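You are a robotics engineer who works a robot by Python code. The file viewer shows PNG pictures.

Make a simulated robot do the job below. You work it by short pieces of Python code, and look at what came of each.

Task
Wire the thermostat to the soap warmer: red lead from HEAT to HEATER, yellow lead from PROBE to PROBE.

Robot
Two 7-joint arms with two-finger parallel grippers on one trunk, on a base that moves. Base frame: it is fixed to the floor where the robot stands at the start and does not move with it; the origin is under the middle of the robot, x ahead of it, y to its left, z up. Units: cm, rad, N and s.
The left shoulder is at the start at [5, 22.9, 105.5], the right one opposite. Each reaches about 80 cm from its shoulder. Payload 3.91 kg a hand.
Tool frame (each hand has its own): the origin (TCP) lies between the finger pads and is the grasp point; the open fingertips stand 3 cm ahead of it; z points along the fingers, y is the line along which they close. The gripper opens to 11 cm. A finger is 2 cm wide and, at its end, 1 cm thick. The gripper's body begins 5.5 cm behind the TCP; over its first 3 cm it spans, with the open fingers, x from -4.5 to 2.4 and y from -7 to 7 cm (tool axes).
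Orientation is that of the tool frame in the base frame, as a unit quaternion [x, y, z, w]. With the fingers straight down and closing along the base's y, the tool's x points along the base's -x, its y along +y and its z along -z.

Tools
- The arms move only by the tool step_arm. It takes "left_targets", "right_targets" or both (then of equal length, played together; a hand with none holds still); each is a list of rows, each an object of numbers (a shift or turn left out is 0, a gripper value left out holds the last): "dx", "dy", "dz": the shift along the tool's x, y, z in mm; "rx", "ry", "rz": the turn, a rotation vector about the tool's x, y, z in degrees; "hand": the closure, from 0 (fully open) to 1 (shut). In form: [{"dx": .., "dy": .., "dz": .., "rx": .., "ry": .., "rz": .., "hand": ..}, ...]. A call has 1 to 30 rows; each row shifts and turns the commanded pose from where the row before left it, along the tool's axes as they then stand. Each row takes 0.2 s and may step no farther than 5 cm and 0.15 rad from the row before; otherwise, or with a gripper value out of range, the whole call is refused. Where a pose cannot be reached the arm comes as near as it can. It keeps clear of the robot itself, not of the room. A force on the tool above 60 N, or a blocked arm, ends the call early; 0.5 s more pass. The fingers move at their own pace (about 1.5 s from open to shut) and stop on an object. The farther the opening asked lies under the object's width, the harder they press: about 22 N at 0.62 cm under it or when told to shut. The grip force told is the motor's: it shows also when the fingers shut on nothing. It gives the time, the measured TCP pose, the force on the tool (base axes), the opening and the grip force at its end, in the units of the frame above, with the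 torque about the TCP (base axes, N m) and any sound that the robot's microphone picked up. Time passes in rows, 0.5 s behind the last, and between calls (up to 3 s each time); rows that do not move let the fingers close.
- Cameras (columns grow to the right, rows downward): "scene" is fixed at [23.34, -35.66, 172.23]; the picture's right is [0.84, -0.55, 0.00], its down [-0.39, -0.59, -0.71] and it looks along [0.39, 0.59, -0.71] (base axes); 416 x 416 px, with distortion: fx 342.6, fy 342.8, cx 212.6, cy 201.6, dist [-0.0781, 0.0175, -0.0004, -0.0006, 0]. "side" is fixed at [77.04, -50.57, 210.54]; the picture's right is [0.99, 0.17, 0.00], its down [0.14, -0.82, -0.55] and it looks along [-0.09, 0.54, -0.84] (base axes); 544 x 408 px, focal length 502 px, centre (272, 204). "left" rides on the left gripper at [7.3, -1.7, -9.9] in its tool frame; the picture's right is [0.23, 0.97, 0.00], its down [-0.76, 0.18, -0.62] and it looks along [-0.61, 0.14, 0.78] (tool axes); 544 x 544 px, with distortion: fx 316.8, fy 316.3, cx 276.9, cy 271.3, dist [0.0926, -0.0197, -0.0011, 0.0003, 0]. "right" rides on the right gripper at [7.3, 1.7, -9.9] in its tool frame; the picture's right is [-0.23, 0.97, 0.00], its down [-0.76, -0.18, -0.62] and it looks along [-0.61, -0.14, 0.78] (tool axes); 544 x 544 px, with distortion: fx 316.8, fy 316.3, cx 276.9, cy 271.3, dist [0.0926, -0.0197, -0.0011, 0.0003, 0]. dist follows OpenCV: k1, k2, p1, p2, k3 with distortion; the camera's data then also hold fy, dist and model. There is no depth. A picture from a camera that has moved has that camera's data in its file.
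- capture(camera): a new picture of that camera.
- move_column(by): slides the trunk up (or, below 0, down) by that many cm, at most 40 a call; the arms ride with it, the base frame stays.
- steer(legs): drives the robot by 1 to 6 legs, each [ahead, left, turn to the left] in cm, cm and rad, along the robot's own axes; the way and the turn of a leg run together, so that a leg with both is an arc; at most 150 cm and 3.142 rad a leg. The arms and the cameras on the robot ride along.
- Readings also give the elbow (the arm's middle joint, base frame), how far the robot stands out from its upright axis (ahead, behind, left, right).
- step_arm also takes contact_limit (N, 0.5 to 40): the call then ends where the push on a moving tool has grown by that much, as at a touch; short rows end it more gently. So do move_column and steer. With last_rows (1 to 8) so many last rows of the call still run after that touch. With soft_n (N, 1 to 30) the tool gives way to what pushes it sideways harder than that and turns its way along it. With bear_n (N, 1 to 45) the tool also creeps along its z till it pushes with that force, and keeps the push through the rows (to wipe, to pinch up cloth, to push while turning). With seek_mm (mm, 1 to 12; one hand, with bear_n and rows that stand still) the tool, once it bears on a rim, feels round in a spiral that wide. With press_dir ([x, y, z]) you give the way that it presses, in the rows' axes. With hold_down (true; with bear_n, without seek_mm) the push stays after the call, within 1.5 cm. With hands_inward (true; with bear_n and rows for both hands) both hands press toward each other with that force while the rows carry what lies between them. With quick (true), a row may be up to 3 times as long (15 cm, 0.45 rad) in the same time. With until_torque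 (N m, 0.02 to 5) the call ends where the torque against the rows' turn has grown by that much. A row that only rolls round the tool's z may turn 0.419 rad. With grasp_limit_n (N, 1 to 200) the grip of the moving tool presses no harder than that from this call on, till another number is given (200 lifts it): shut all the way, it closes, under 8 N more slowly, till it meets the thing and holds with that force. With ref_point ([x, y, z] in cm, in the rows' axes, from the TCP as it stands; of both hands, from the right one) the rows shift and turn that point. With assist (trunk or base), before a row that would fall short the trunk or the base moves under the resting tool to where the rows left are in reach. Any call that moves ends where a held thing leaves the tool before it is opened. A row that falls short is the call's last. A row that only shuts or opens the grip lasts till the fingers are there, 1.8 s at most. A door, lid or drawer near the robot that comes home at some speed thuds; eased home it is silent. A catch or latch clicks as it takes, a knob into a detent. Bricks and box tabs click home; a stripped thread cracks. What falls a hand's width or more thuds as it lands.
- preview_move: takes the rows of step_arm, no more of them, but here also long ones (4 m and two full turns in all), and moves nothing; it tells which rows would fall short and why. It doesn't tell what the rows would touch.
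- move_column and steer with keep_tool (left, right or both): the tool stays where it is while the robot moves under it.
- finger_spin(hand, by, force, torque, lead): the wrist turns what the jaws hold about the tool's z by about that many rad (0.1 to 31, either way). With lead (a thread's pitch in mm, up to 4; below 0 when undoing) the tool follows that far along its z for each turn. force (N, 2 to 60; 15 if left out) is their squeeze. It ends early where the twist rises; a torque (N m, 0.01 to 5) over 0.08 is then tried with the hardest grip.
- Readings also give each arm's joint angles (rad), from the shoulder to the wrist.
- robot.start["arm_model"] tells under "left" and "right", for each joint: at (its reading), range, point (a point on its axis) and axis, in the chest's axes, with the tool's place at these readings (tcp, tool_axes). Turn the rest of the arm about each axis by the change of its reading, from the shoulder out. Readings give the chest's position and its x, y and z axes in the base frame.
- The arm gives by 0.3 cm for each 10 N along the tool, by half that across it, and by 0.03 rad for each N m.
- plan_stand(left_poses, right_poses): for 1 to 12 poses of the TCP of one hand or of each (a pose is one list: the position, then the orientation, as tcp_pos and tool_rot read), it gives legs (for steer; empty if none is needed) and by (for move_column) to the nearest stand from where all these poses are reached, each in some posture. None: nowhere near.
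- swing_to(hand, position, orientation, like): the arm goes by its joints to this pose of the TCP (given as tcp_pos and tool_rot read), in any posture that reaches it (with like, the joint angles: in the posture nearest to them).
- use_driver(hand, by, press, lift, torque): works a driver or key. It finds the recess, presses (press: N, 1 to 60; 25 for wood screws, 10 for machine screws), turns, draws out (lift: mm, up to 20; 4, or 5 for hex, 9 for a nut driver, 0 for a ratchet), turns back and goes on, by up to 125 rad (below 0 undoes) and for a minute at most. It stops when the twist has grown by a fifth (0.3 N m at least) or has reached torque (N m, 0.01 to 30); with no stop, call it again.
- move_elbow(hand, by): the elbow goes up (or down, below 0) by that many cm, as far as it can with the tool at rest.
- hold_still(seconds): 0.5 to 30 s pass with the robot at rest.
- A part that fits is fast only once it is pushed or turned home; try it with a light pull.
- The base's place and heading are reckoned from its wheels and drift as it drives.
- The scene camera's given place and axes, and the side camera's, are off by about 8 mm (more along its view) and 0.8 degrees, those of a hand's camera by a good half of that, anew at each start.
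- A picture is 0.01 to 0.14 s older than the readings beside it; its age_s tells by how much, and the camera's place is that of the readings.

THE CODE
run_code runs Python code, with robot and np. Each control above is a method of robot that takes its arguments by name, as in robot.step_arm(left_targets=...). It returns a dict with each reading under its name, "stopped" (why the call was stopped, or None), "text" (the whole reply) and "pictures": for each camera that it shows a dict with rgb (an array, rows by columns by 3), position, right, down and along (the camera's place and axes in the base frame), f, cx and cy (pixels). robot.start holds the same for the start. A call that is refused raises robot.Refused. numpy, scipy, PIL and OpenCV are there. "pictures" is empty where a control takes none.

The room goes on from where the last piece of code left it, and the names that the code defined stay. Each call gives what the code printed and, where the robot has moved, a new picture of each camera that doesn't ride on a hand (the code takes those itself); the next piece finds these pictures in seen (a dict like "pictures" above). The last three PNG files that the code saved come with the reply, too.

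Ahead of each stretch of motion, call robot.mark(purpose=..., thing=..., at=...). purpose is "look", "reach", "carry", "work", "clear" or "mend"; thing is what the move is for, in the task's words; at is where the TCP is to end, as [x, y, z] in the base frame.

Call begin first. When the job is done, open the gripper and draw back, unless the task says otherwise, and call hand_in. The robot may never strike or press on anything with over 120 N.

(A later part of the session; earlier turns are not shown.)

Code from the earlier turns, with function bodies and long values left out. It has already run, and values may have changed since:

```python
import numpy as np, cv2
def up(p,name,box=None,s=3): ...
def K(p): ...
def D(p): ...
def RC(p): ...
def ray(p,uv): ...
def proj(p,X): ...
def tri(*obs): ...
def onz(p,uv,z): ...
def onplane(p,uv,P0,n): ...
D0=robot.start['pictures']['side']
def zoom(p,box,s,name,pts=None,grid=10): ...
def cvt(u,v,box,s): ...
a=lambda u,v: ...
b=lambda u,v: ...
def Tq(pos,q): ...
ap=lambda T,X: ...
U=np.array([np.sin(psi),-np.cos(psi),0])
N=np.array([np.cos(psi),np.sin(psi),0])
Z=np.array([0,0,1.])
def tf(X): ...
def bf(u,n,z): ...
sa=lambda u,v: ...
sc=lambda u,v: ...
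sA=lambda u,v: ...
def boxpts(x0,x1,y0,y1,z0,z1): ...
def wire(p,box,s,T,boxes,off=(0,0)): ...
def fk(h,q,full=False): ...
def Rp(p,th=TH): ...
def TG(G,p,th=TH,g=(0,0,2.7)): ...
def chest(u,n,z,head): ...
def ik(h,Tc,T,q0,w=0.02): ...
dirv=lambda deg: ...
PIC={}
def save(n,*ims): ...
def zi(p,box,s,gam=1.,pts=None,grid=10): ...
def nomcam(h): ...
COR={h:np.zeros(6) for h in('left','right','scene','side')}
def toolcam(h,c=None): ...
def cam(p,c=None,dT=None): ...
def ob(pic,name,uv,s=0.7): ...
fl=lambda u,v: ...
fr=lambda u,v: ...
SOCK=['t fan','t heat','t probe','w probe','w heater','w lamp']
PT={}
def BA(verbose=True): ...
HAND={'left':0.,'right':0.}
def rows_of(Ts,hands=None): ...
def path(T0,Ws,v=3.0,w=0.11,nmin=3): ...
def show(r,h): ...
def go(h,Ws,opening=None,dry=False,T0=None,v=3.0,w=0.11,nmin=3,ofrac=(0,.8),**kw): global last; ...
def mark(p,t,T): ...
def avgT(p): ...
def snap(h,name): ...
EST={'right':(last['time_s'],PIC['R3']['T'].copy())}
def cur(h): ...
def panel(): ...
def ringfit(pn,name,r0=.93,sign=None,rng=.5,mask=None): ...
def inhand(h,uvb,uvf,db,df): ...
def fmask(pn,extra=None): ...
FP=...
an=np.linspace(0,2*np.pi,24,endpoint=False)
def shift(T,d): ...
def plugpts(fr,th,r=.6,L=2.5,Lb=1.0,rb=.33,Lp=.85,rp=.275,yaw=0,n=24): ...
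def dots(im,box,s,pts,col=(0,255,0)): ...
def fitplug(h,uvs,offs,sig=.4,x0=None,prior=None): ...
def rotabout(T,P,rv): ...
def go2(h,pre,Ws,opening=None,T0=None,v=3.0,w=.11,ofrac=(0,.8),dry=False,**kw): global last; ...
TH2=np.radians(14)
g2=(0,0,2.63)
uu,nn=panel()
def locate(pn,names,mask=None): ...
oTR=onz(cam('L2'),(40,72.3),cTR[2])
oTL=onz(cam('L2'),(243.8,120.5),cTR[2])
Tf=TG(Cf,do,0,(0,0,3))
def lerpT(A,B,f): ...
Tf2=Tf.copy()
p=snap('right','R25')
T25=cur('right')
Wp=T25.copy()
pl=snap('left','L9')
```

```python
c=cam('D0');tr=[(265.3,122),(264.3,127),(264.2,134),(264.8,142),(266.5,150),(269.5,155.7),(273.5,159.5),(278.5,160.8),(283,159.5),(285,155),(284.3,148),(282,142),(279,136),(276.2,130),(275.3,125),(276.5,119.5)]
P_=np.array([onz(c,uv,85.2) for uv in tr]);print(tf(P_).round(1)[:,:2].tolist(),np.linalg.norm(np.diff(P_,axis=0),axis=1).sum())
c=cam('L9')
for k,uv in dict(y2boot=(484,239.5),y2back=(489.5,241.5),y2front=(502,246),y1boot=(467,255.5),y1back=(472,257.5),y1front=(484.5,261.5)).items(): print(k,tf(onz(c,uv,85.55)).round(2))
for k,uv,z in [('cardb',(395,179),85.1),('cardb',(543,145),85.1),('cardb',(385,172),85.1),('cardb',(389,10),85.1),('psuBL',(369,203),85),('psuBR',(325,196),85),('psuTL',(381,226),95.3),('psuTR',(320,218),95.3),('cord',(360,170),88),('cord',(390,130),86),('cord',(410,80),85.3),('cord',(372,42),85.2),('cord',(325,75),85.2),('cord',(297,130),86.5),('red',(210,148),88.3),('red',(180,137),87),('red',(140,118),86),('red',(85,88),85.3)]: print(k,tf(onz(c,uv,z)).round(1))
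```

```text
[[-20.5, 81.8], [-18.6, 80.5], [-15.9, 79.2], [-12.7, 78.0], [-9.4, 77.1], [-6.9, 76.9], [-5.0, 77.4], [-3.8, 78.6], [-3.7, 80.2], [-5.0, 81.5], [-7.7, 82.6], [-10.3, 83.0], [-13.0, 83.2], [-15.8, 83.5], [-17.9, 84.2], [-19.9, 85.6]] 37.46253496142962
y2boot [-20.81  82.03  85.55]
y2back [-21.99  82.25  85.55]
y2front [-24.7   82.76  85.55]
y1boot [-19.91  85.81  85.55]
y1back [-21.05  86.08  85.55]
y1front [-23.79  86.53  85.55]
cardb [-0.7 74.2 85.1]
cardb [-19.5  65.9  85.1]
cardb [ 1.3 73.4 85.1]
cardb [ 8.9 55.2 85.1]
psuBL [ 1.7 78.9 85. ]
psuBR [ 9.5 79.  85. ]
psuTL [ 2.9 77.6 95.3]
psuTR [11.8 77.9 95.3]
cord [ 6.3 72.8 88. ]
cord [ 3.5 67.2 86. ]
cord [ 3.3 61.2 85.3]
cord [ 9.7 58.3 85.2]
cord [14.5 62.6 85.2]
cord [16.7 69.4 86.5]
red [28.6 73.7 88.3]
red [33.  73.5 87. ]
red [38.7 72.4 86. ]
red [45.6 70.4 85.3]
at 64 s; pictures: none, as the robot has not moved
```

```python
py=dirv(169.5);Gy=bf(-22.95,82.43,85.6)
Ws=[TG(bf(-4,74,106),dirv(140),np.radians(8),g2),TG(bf(-19.5,81,95),dirv(166),np.radians(13),g2),TG(Gy+Z*3.6-py*.3,py,TH2,g2)]
go('left',Ws,3.2,v=3.6,dry=True)
Ts=path(cur('left'),Ws+[TG(Gy,py,TH2,g2)],3.6)
print(robot.preview_move(left_targets=rows_of(Ts))['text'])
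print(np.array([tf(T[:3,3]) for T in Ts]).round(1).tolist())
```

```text
19 rows
every row is in reach
every row is in reach
[[20.7, 64.0, 125.3], [20.1, 64.3, 124.8], [18.3, 64.9, 123.5], [15.6, 65.9, 121.6], [12.9, 67.0, 119.6], [10.3, 68.0, 117.7], [7.6, 69.1, 115.8], [4.8, 70.1, 114.0], [2.1, 71.3, 112.2], [-0.7, 72.4, 110.5], [-3.4, 73.6, 108.8], [-6.2, 74.9, 107.1], [-9.0, 76.2, 105.5], [-11.8, 77.5, 103.8], [-14.4, 78.7, 101.9], [-16.9, 79.9, 99.8], [-19.1, 80.9, 97.3], [-21.0, 81.8, 94.5], [-22.1, 82.3, 91.3], [-22.3, 82.3, 88.9], [-22.3, 82.3, 88.2]]
at 64 s; pictures: scene, side
```

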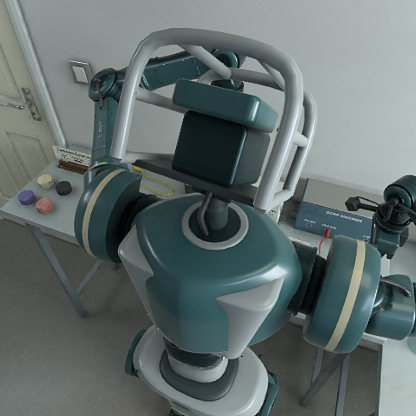

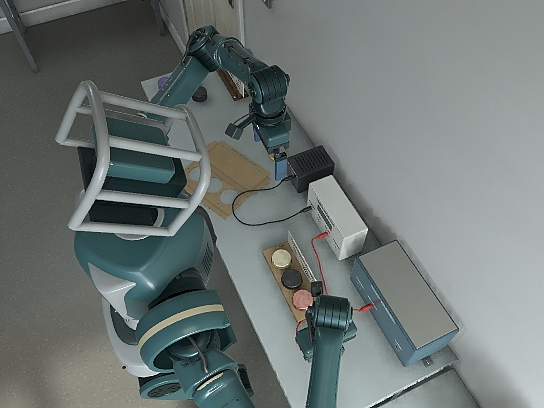

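```python
mark('reach','yellow lead',TG(Gy,py,TH2,g2))
go('left',Ws,3.2,v=3.6)
p=snap('left','L10')
save('a.png',zi(p,(220,120,380,250),7.5,.8,grid=5));save('b.png',zi(p,(0,0,544,360),2,grid=20))
```

```text
t 68.6 stopped: None | tcp(u,n,z) [-22.14  82.28  91.64] F(u,n,z) [ 0.9 -0.8  0.2] tq [-0.01, 0.01, 0.0] open 3.18 grip 0.2 q [1.471, 1.077, -1.852, 1.152, 1.417, -1.208, 1.581] elbow [-18.  53. 121.]
   >> left joints allow a turn about the tool's z of: [4.538, -1.396]
   err [-0.09  0.    0.14] [-0.01 -0.06  0.21]
at 69 s; pictures: scene, side, a.png, b.png
```

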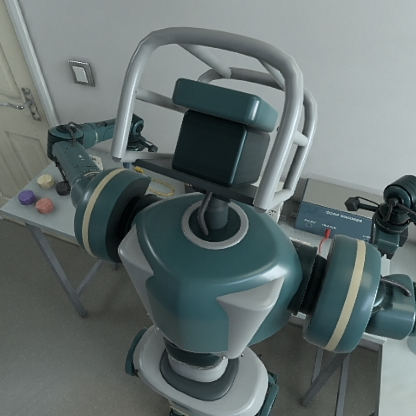

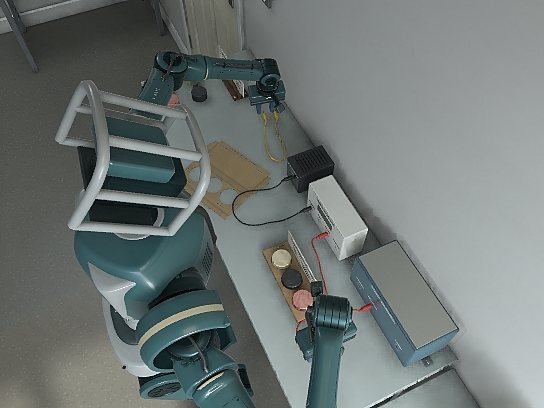

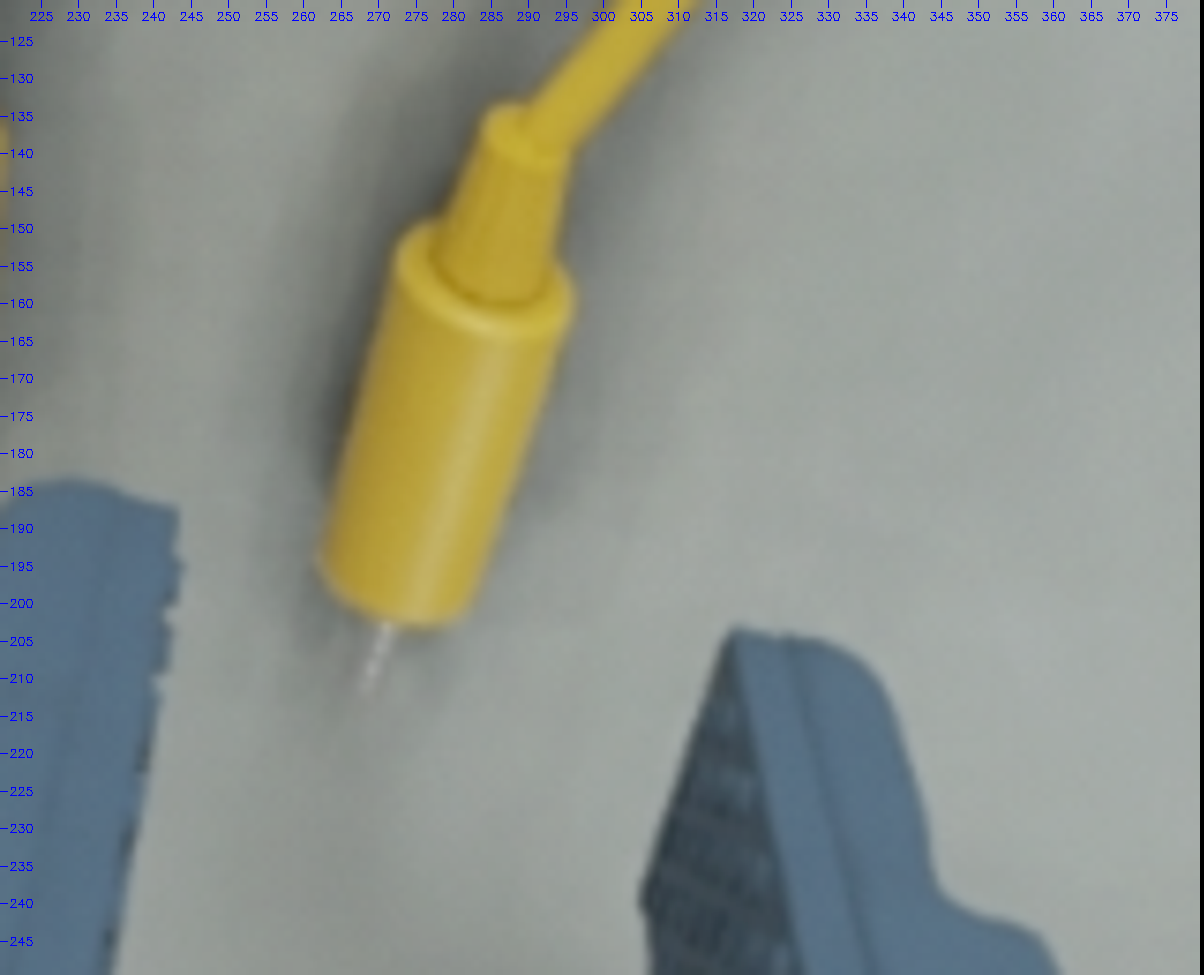

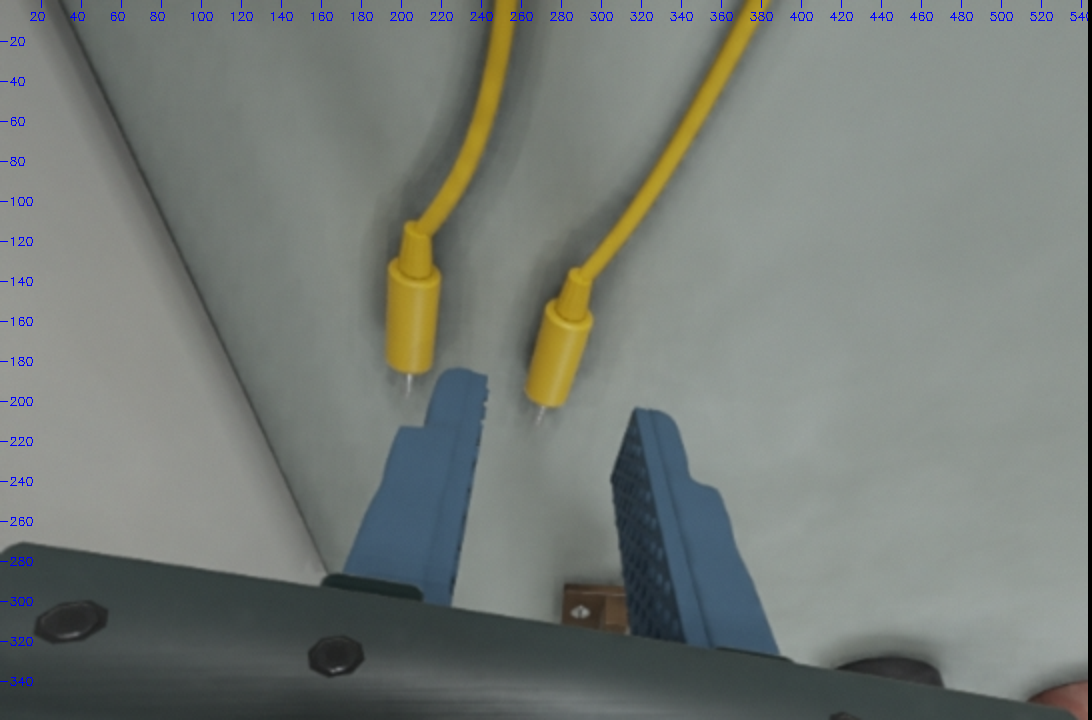

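```python
c=cam('L10');B_=onz(c,(284.2,156.7),85.6);F_=onz(c,(272.1,196.8),85.6);print(tf(B_),tf(F_),np.linalg.norm(F_-B_),'pin',np.linalg.norm(onz(c,(268,211),85.6)-F_),'diam',np.linalg.norm(onz(c,(272.3,153.5),85.6)-onz(c,(296.3,160),85.6)))
print('wall',tf(onz(c,(32,0),85)),tf(onz(c,(162,285),85)))
print('pads',proj(toolcam('left'),[(1,-1.59,3),(1,1.59,3),(-1,1.59,3)]))
py=(F_-B_)/np.linalg.norm(F_-B_);print(np.degrees(np.arctan2(py@N,py@U)))
Gy=B_+py*1.0
go('left',[TG(Gy+Z*1.2,py,TH2,g2),TG(Gy-Z*.5,py,TH2,g2)],v=.5,contact_limit=2.0)
p=snap('left','L11');print('G',tf(ap(p['T'],g2)),'corner',tf(ap(p['T'],[1,0,3])))
save('a.png',zi(p,(220,160,340,280),7.5,.8,grid=5))
```

```text
[-21.954  82.248  85.6  ] [-24.466  82.794  85.6  ] 2.571212115506061 pin 1.0833828081527446 diam 1.2345183393993016
wall [-16.968  91.63   85.   ] [-34.921  91.75   85.   ]
pads [[245.228 186.912]
 [315.514 202.009]
 [303.143 238.896]]
167.72392675297877
t 71.3 stopped: stopped in row 11 (left hand): the force on the tool changed by as much as was asked; the commanded pose now lies on the row's line, as far along as the tool got | tcp(u,n,z) [-22.2   82.2   88.23] F(u,n,z) [-0.  -0.4  0. ] tq [-0.01, -0.03, 0.0] open 3.18 grip 0.2 q [1.386, 1.044, -1.843, 1.098, 1.424, -1.126, 1.555] elbow [-18.  54. 119.]
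   >> left joints allow a turn about the tool's z of: [4.538, -1.396]
   >> stopped in row 11 (left hand): the force on the tool changed by as much as was asked; the commanded pose now lies on the row's line, as far along as the tool got
   err [-0.01  0.1  -0.59] [-0.15  0.14 -0.21]
G [-22.824  82.332  85.627] corner [-21.963  82.147  85.027]
at 71 s; pictures: scene, side, a.png
```

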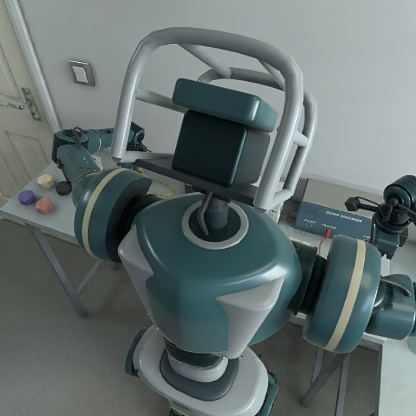

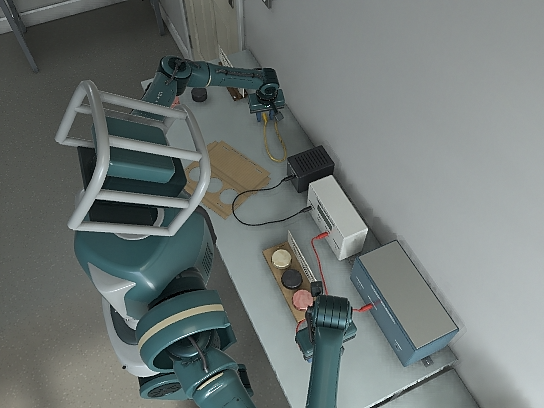

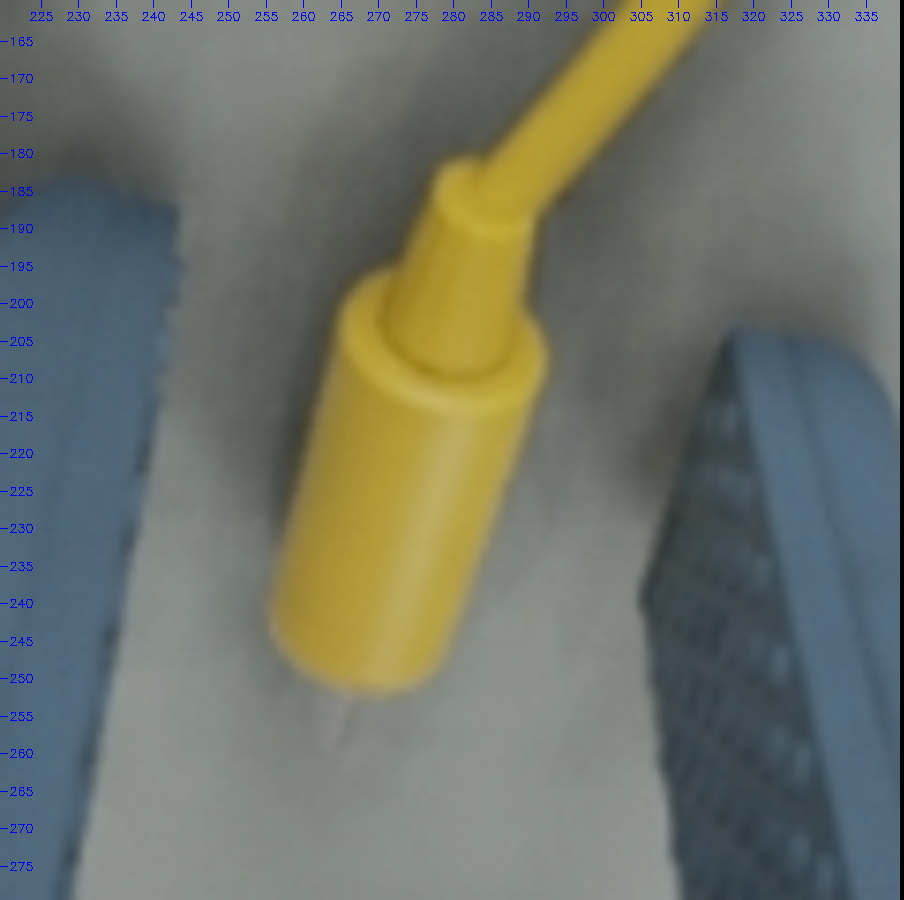

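```python
last=robot.step_arm(left_targets=[{'hand':1.0}]);HAND['left']=1.;show(last,'left')
p=snap('left','L12');boxL=(250,170,305,270)
save('a.png',zi(PIC['L11'],boxL,10,.7,grid=5),zi(p,boxL,10,.7,grid=5))
WsA=[TG(bf(*g),dirv(d),np.radians(t_),g2) for g,d,t_ in [((-20,80,92),164,14),((-10,71,104),148,14),((1,63,112),130,14),((11,61,112.5),115,14)]]
WsB=[TG(bf(*g),dirv(d),TH2,g2) for g,d in [((21,67,105),100),((29,73,96),91),((32.2,74.8,89),90)]]
Ts=path(cur('left'),WsA+WsB,2.6)
tr=np.array([-19.9,85.8])
for T in Ts:
    b_=tf(ap(T,[2.1,0,2.1]));H=b_[2]-85.5;R=np.sqrt(max(35.5**2-H*H,1));d=b_[:2]-tr;L=np.linalg.norm(d)
    if L>R: tr=tr+d/L*(L-R)
    print(b_.round(0),tr.round(1),round(np.degrees(np.arctan2(-d[1],-d[0]))),end=' | ')
print()
go('left',WsA,v=2.6,dry=True);
```

```text
t 72.1 stopped: None | tcp(u,n,z) [-22.26  82.27  87.96] F(u,n,z) [-0.3 -0.   0.1] tq [0.03, -0.01, -0.02] open 1.1 grip 21.9 q [1.384, 1.04, -1.843, 1.091, 1.426, -1.126, 1.552] elbow [-18.  54. 119.]
   >> left joints allow a turn about the tool's z of: [4.538, -1.396]
[-21.  82.  86.] [-19.9  85.8] 78 | [-21.  82.  86.] [-19.9  85.8] 81 | [-20.  81.  88.] [-19.9  85.8] 90 | [-19.  80.  90.] [-19.9  85.8] 100 | [-18.  79.  92.] [-19.9  85.8] 107 | [-17.  78.  94.] [-19.9  85.8] 113 | [-16.  77.  96.] [-19.9  85.8] 117 | [-14.  76.  98.] [-19.9  85.8] 120 | [-13.  74.  99.] [-19.9  85.8] 122 | [-11.  73. 101.] [-19.9  85.8] 124 | [-10.  71. 102.] [-19.9  85.8] 125 | [ -8.  70. 104.] [-19.9  85.8] 126 | [ -7.  68. 105.] [-19.9  85.8] 127 | [ -5.  67. 107.] [-19.9  85.8] 128 | [ -4.  66. 108.] [-19.9  85.8] 128 | [ -2.  64. 110.] [-18.6  84.2] 129 | [ -0.  63. 111.] [-16.4  81.7] 131 | [  2.  62. 112.] [-14.2  79.3] 132 | [  4.  61. 113.] [-12.  77.] 134 | [  7.  60. 113.] [-9.9 75.1] 137 |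 [  9.  59. 113.] [-8.2 73.6] 140 | [ 11.  59. 113.] [-6.9 72.7] 143 | [ 14.  59. 112.] [-6.3 72.3] 147 | [ 16.  60. 111.] [-6.3 72.3] 151 | [ 17.  61. 109.] [-6.3 72.3] 155 | [ 19.  63. 108.] [-6.3 72.3] 159 | [ 20.  64. 106.] [-6.3 72.3] 163 | [ 22.  65. 104.] [-6.3 72.3] 166 | [ 24.  67. 103.] [-6.3 72.3] 170 | [ 25.  68. 101.] [-6.3 72.3] 172 | [27. 69. 99.] [-5.9 72.2] 175 | [28. 70. 98.] [-5.3 72.2] 176 | [29. 71. 96.] [-4.7 72.2] 178 | [30. 72. 93.] [-4.2 72.2] 179 | [31. 72. 91.] [-3.7 72.2] -180 | [32. 73. 90.] [-3.3 72.2] -179 | [32. 73. 89.] [-3.1 72.2] -179 | 
22 rows
every row is in reach
at 72 s; pictures: scene, side, a.png
```

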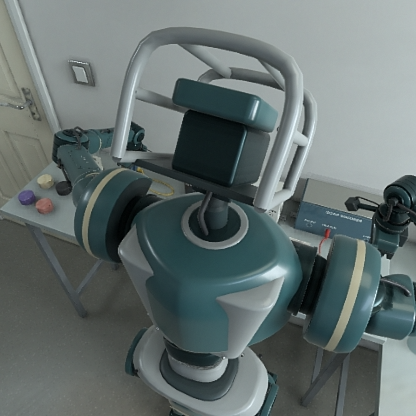

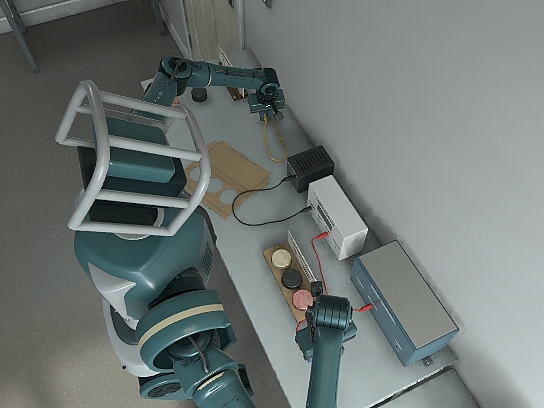

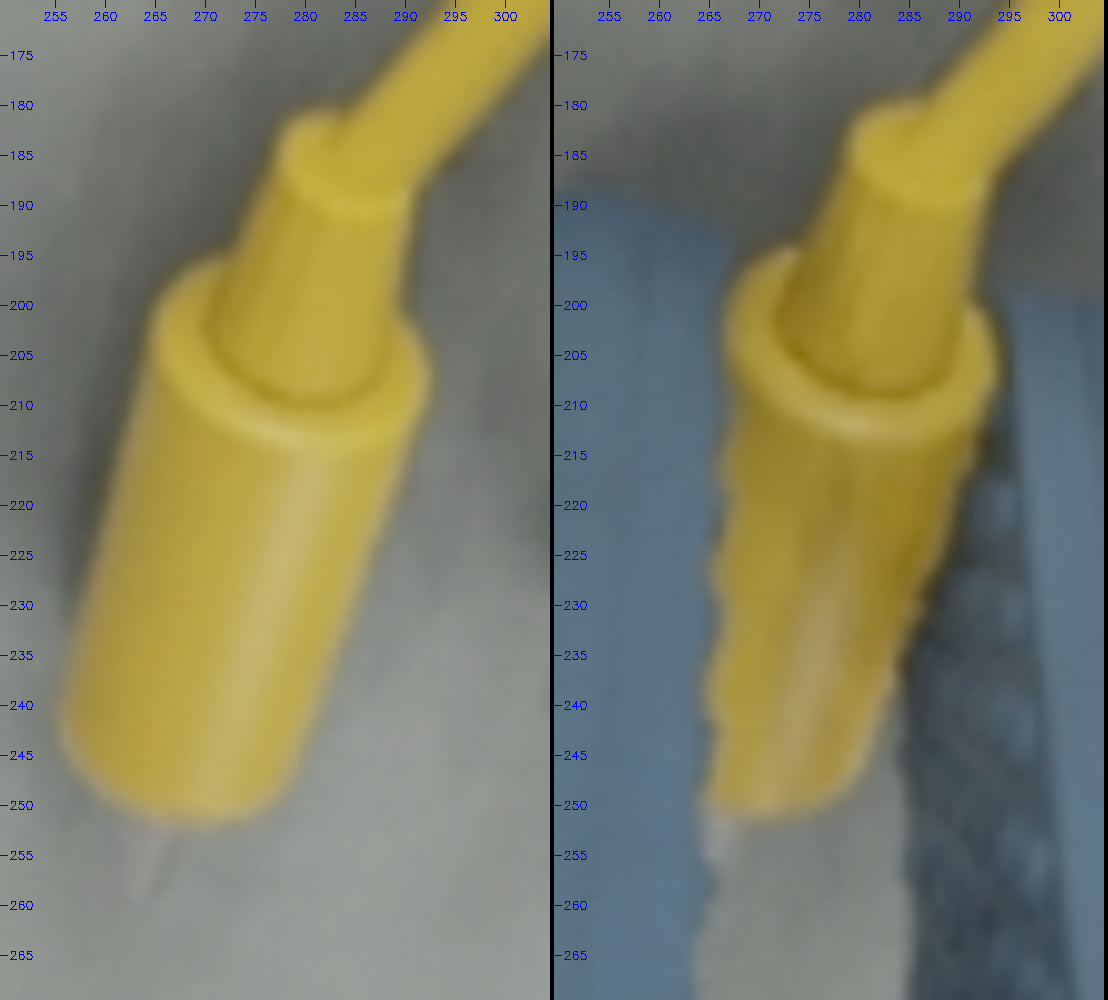

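```python
mark('carry','yellow lead to thermostat PROBE',TG(PT['t probe'],nn,TH2,(-1.6,0,3.03)))
WsA[-1]=TG(bf(7,61.5,112.5),dirv(121),TH2,g2)
go('left',WsA,v=2.6)
p=snap('left','L13');sd=robot.capture(camera='side')['pictures']['side']
save('a.png',zi(p,(0,0,544,360),2,grid=20));save('b.png',zi(sd,(190,70,330,230),6,.8))
```

```text
t 76.8 stopped: None | tcp(u,n,z) [  7.3   61.02 114.98] F(u,n,z) [ 0.   0.2 -0.9] tq [0.03, 0.01, -0.01] open 1.1 grip 21.8 q [1.979, 1.117, -1.501, 2.466, 1.798, -1.792, 1.93] elbow [-19.  51. 129.]
   >> left joints allow a turn about the tool's z of: [4.887, -1.047]
   err [-0.05 -0.    0.09] [-0.28  0.02 -0.24]
at 77 s; pictures: scene, side, a.png, b.png
```

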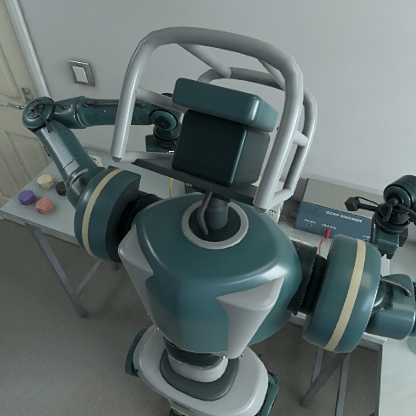

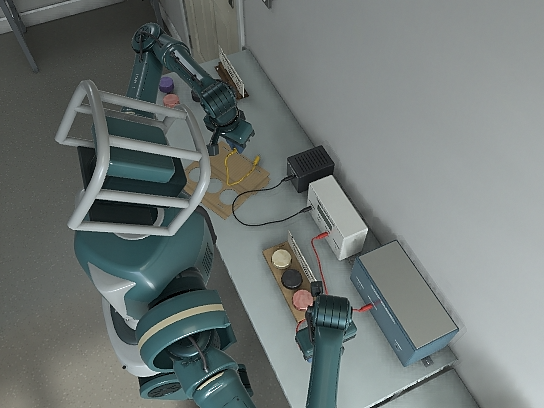

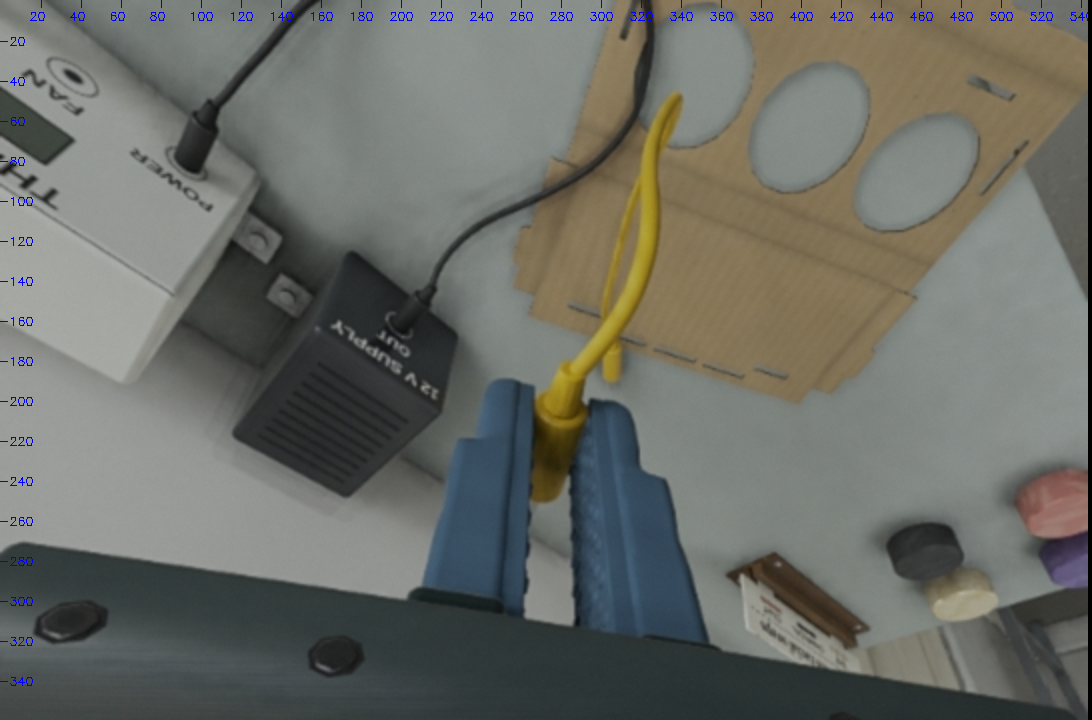

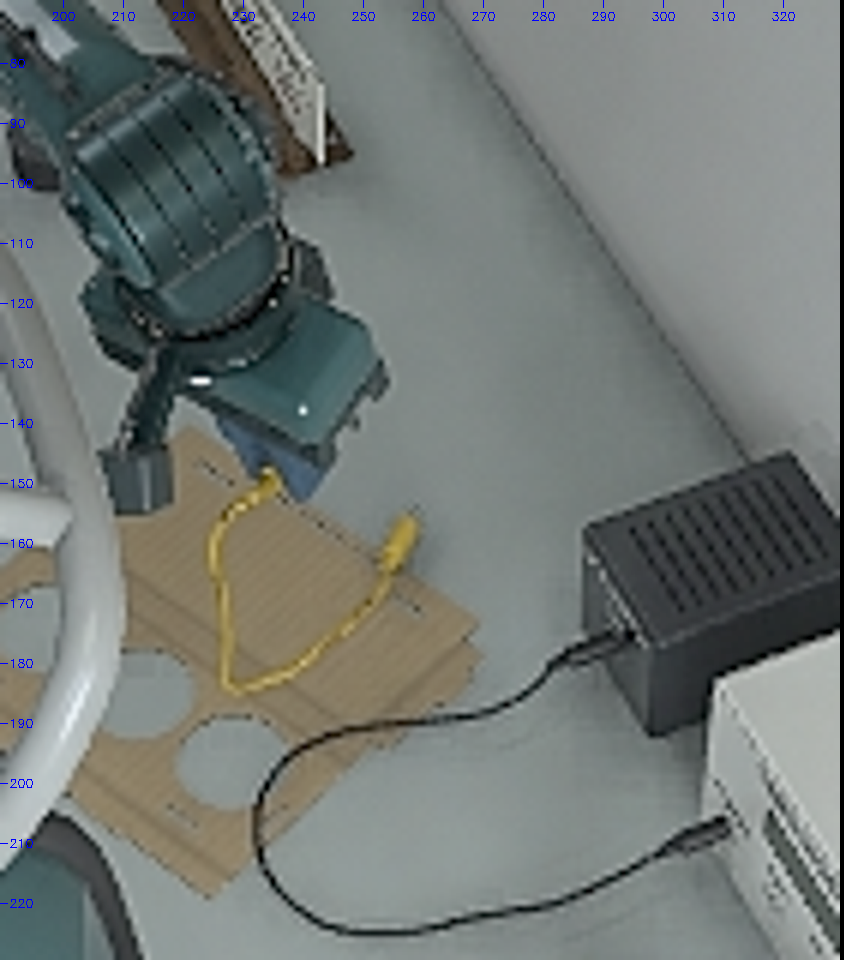

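```python
print('kink',[tf(x) if i==0 else x for i,x in enumerate(tri((cam('L13'),(338,48)),(cam(dict(sd,h='side')),(228,184))))])
print('trail',tf(onz(cam('L13'),(305.5,172),85.7)),tf(onz(cam('L13'),(305.5,188),85.6)))
WsB=[TG(bf(*g),dirv(d),TH2,g2) for g,d in [((17,65.5,108),106),((25.5,71.5,100.5),94),((29.5,73.8,95),90)]]
go('left',WsB,v=2.2,dry=True)
go('left',WsB,v=2.2)
p=snap('left','L14');sd=robot.capture(camera='side')['pictures']['side']
save('a.png',zi(p,(0,0,544,360),2.4,grid=20,pts=proj(cam(p),[PT[k] for k in SOCK[:4]])));save('b.png',zi(sd,(210,140,350,280),6,.8))
```

```text
kink [array([ 5.124, 58.421, 95.972]), [1.8, 0.4]]
trail [-6.17  71.448 85.7  ] [-8.184 73.252 85.6  ]
17 rows
every row is in reach
t 80.7 stopped: None | tcp(u,n,z) [29.69 72.96 97.69] F(u,n,z) [ 0.7 -0.6  0.5] tq [0.0, -0.06, 0.03] open 1.1 grip 22.0 q [1.571, 0.332, -1.772, 1.845, 1.269, -1.374, 1.602] elbow [  0.  66. 122.]
   >> left joints allow a turn about the tool's z of: [4.538, -1.745]
   err [ 0.16 -0.19 -0.18] [0.41 0.15 0.27]
at 81 s; pictures: scene, side, a.png, b.png
```

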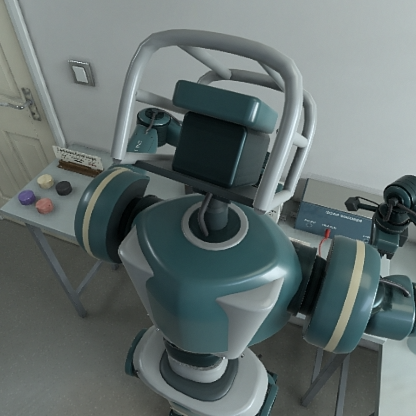

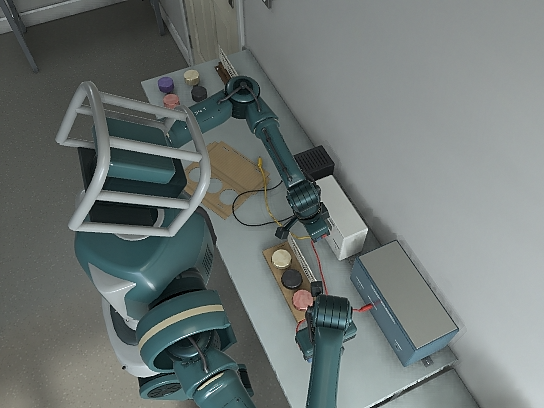

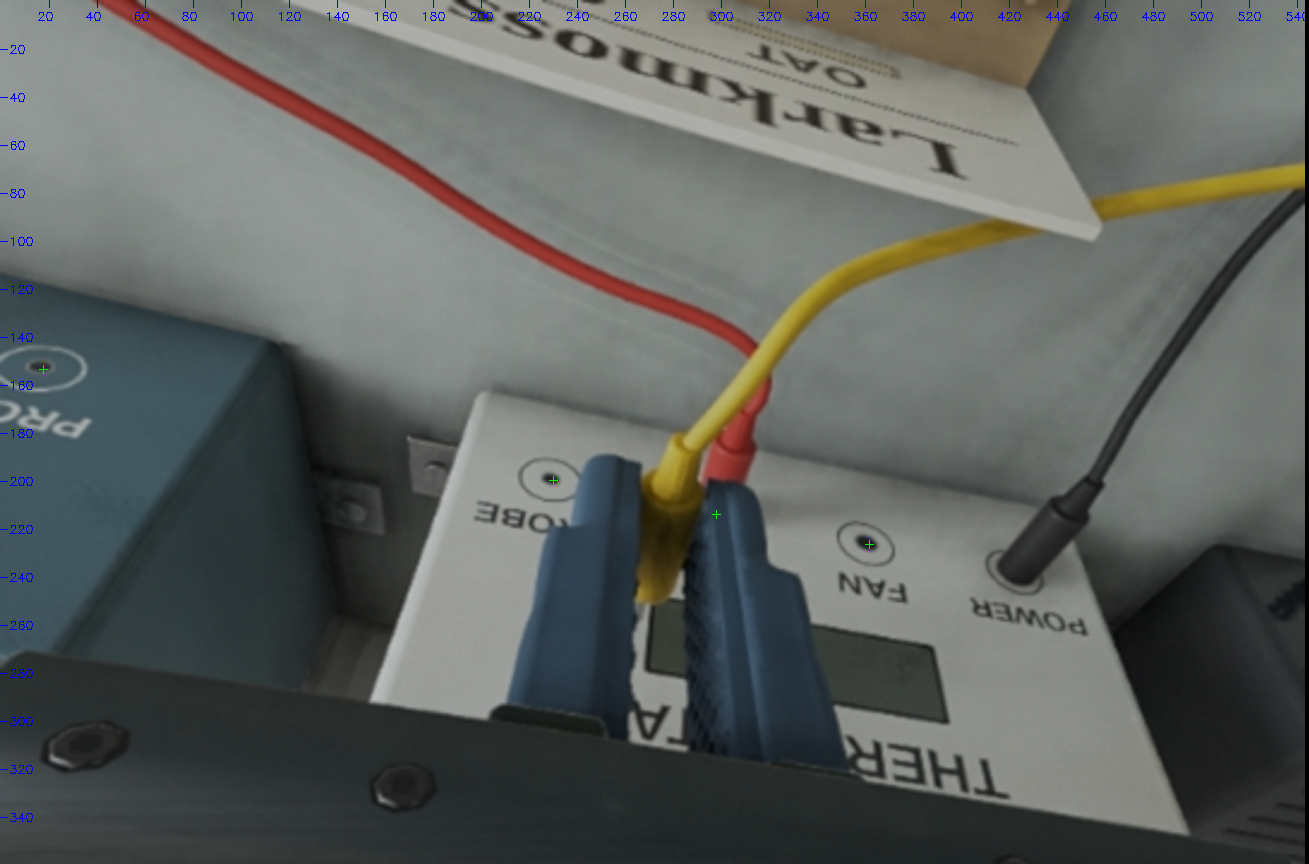

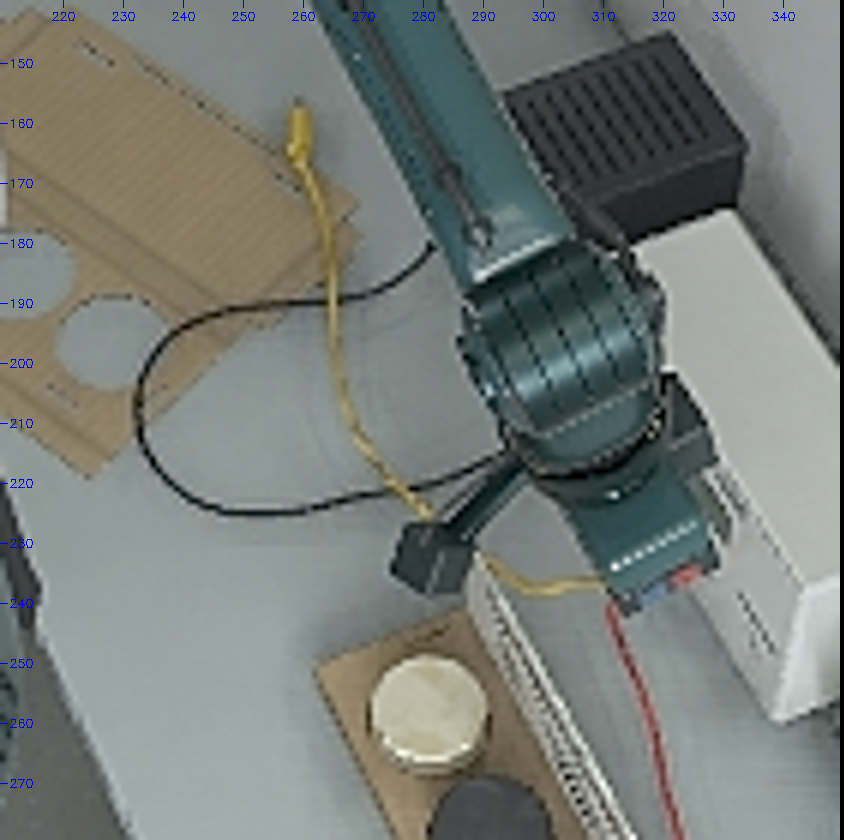

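```python
FP['left']=[[(267,192),(243,188),(239,218),(228,218),(210,295),(262,308),(266,250)],[(294,199),(315,202),(320,235),(333,240),(353,322),(287,313),(284,236)],[(266,178),(294,178),(294,210),(280,252),(264,252)]]
mk=fmask('L14')
ob('L14','t fan',ringfit('L14','t fan',.868,rng=.3),.3);ob('L14','t probe',ringfit('L14','t probe',.868,mask=mk,rng=.3),.3);ob('L14','w probe',ringfit('L14','w probe',.868,rng=.3,mask=lambda q:q[:,0]>3),.4)
ob('L13','t fan',ringfit('L13','t fan',.868,rng=.4),.4)
for nme in('w probe','w lamp'): ob('R20',nme,ringfit('R20',nme,.868,rng=.3),.3)
ob('L10','y2 back',(284.2,156.7),.5);ob('L10','y2 front',(272.1,196.8),.5);ob('L11','y2 back',(278.6,205),.5);ob('L11','y2 front',(266.9,243.7),.5)
BA(False);uu,nn=panel()
for k in SOCK+['y2 back','y2 front']: print(k,tf(PT[k]).round(2))
print(COR['left'],PIC['L14']['dT'][:3,3])
t=toolcam('left');Tt=PIC['L11']['T'];zc=ap(Tt,[1,0,3])[2]+.6
Pb,Pf=[ap(np.linalg.inv(Tt),onz(cam('L11'),uv,zc)) for uv in((278.6,205),(266.9,243.7))];print(Pb,Pf,np.linalg.norm(Pb-Pf))
db,df=[np.linalg.norm(x-t['position']) for x in(Pb,Pf)]
save('a.png',zi(PIC['L11'],boxL,8,.7,grid=5),zi(PIC['L12'],boxL,8,.7,grid=5),zi(PIC['L14'],boxL,8,.6,grid=5))
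```

```text
L14 t fan off [ 0.101 -0.005  0.87 ] score 28.8 uv [360.4 226. ]
L14 t probe off [ 0.076 -0.029  0.867] score 23.9 uv [229.2 199.4]
L14 w probe off [ 0.079 -0.032  0.87 ] score 27.5 uv [ 16.6 152.9]
L13 t fan off [-0.112 -0.066  0.877] score 20.6 uv [36.2 38.2]
R20 w probe off [-0.002  0.011  0.865] score 54.0 uv [368.6 176.8]
R20 w lamp off [-0.014  0.012  0.864] score 44.3 uv [ 99.4 235.4]
t fan [22.63 78.7  88.6 ]
t heat [27.4  78.71 88.6 ]
t probe [32.23 78.72 88.61]
w probe [45.04 78.77 88.6 ]
w heater [51.03 78.79 88.6 ]
w lamp [63.06 78.83 88.59]
y2 back [-21.65  82.22  86.07]
y2 front [-24.22  82.76  85.9 ]
[-0.363  0.13  -0.187  0.003  0.002 -0.003] [-0.     0.067 -0.017]
[ 0.772 -0.055  2.438] [-1.701 -0.069  3.051] 2.547580994098063
at 81 s; pictures: a.png
```

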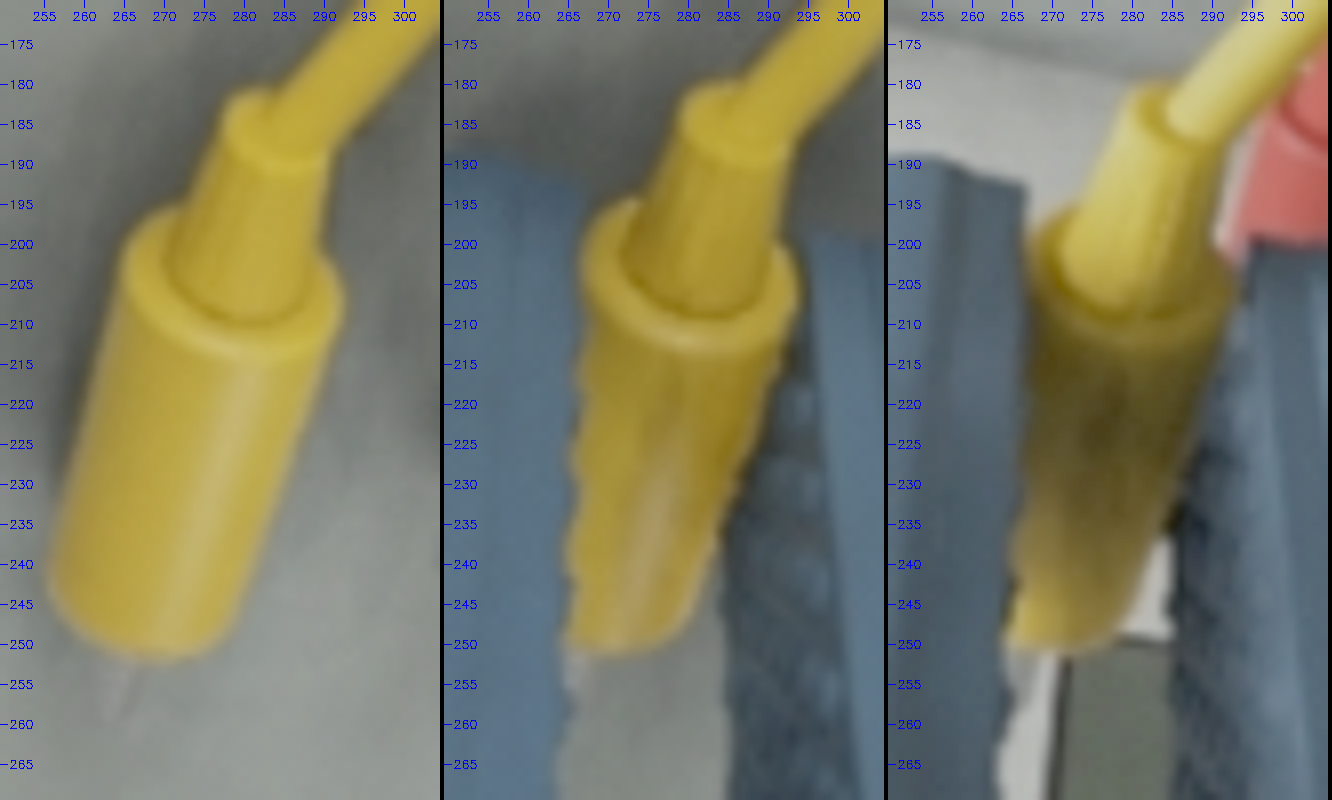

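```python
P=inhand('left',(280.2,204.2),(268.8,242.8),db,df);ax=P[1]-P[0];print(P);ax/=np.linalg.norm(ax);th1=np.arctan2(ax[2],-ax[0]);print(np.degrees(th1),ax)
front=P[1]*[1,0,1]
EST['left']=(last['time_s'],PIC['L14']['T']@PIC['L14']['dT'])
SK=PT['t probe']
go('left',[TG(SK-nn*2.4+Z*2.2-uu*.3,nn,th1,front),TG(SK-nn*1.6,nn,th1,front)],v=1.2)
p=snap('left','L15');T15=locate('L15',['t fan','w probe'],lambda q:fmask('L15')(q)*(q[:,0]>3))
print('front-socket',tf(ap(T15,front)-SK),tf(T15[:3,:3]@ax))
c=cam('L15',dT=p['dT']);E=np.outer(np.cos(an),uu)+np.outer(np.sin(an),Z);bb=(240,175,310,295)
save('a.png',dots(zi(p,bb,8,.7,grid=5),bb,8,np.vstack([proj(c,SK+.868*E),proj(c,SK)])));save('b.png',zi(p,(0,0,544,360),2,grid=20))
```

```text
[[ 0.817  0.006  2.453]
 [-1.645  0.015  3.078]]
14.245078899554958 [-0.969  0.003  0.246]
t 83.4 stopped: None | tcp(u,n,z) [32.3  74.73 91.25] F(u,n,z) [-0.5 -0.4 -0.2] tq [-0.02, 0.01, 0.03] open 1.1 grip 22.2 q [1.447, 0.211, -1.841, 1.644, 1.162, -1.281, 1.59] elbow [  4.  67. 118.]
   >> left joints allow a turn about the tool's z of: [4.712, -2.269]
   err [ 0.02 -0.05 -0.07] [-0.04 -0.11  0.01]
L15 t fan off [-0.031 -0.07   0.872] score 35.7 uv [428.3 291.9]
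L15 w probe off [-0.053 -0.079  0.849] score 14.8 uv [-14.7 210.6]
dT [-0.01 -0.04 -0.08] [ 0.1  0.1 -0.2  0.1]
front-socket [ 0.032 -1.624  0.044] [-0.007  1.     0.002]
at 83 s; pictures: scene, side, a.png, b.png
```

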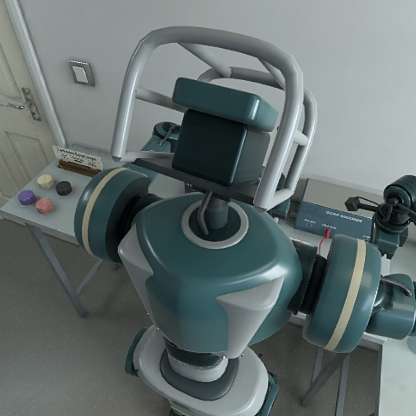

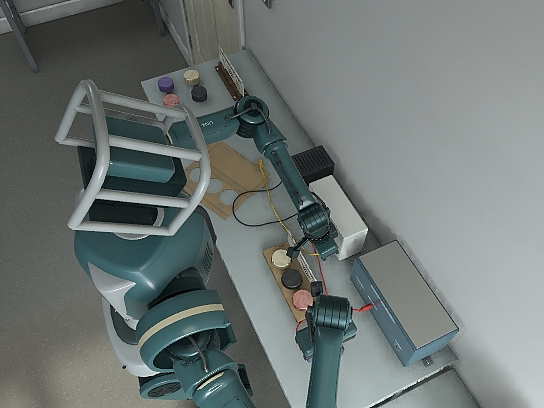

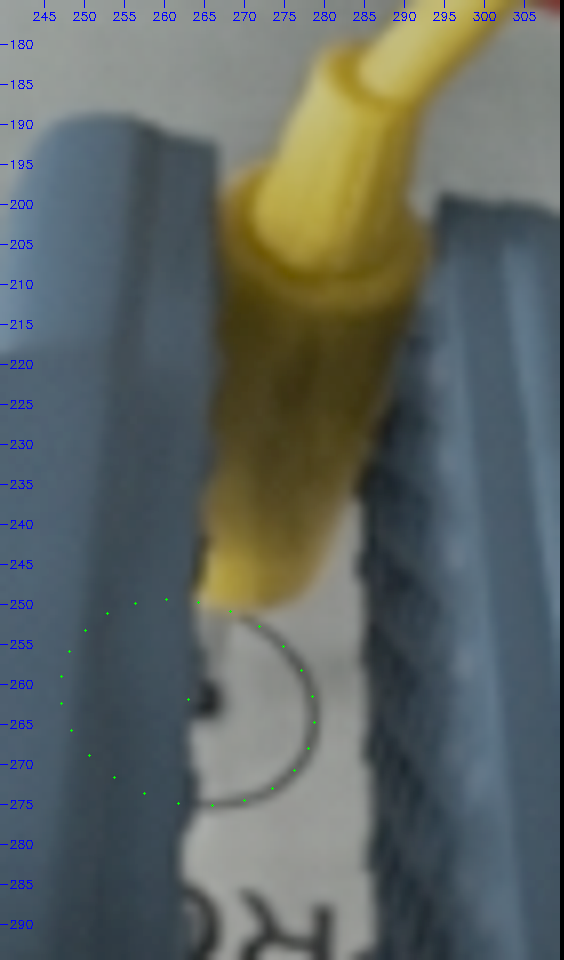

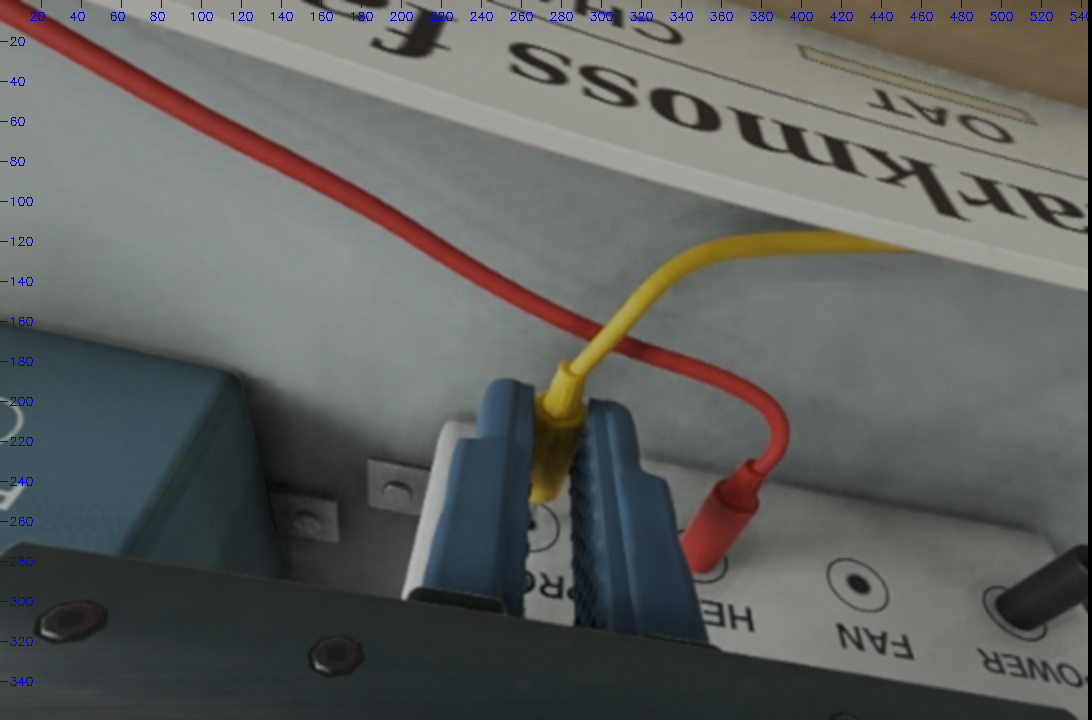

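```python
mark('work','yellow lead into thermostat PROBE',TG(SK,nn,th1,front))
W1=TG(SK-nn*1.1+Z*.04,nn,th1,front);W2=TG(SK-nn*.3+Z*.05,nn,th1,front);W3=TG(SK+nn*.45+Z*.1,nn,th1,front)
go('left',[W1,W2,W3],v=.25,contact_limit=11)
p=snap('left','L16');T16=locate('L16',['t fan'])
print('front-socket',tf(ap(T16,front)-SK))
save('a.png',zi(PIC['L15'],bb,8,.7,grid=5),zi(p,bb,8,.7,grid=5))
```

```text
t 85.8 stopped: stopped in row 10 (left hand): the force on the tool changed by as much as was asked; the commanded pose now lies on the row's line, as far along as the tool got | tcp(u,n,z) [32.25 75.94 91.36] F(u,n,z) [-0.8 -2.7  3.4] tq [0.03, -0.04, 0.0] open 1.13 grip 21.8 q [1.443, 0.206, -1.827, 1.595, 1.185, -1.279, 1.536] elbow [  4.  67. 118.]
   >> left joints allow a turn about the tool's z of: [4.538, -2.269]
   >> stopped in row 10 (left hand): the force on the tool changed by as much as was asked; the commanded pose now lies on the row's line, as far along as the tool got
   err [ 0.84 -0.   -0.29] [0.02 0.51 0.15]
L16 t fan off [0.108 0.05  0.87 ] score 40.0 uv [440.7 278.7]
dT [ 0.05  0.05 -0.01] [ 0.3 -0.1]
front-socket [ 0.022 -0.473  0.151]
at 86 s; pictures: scene, side, a.png
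```

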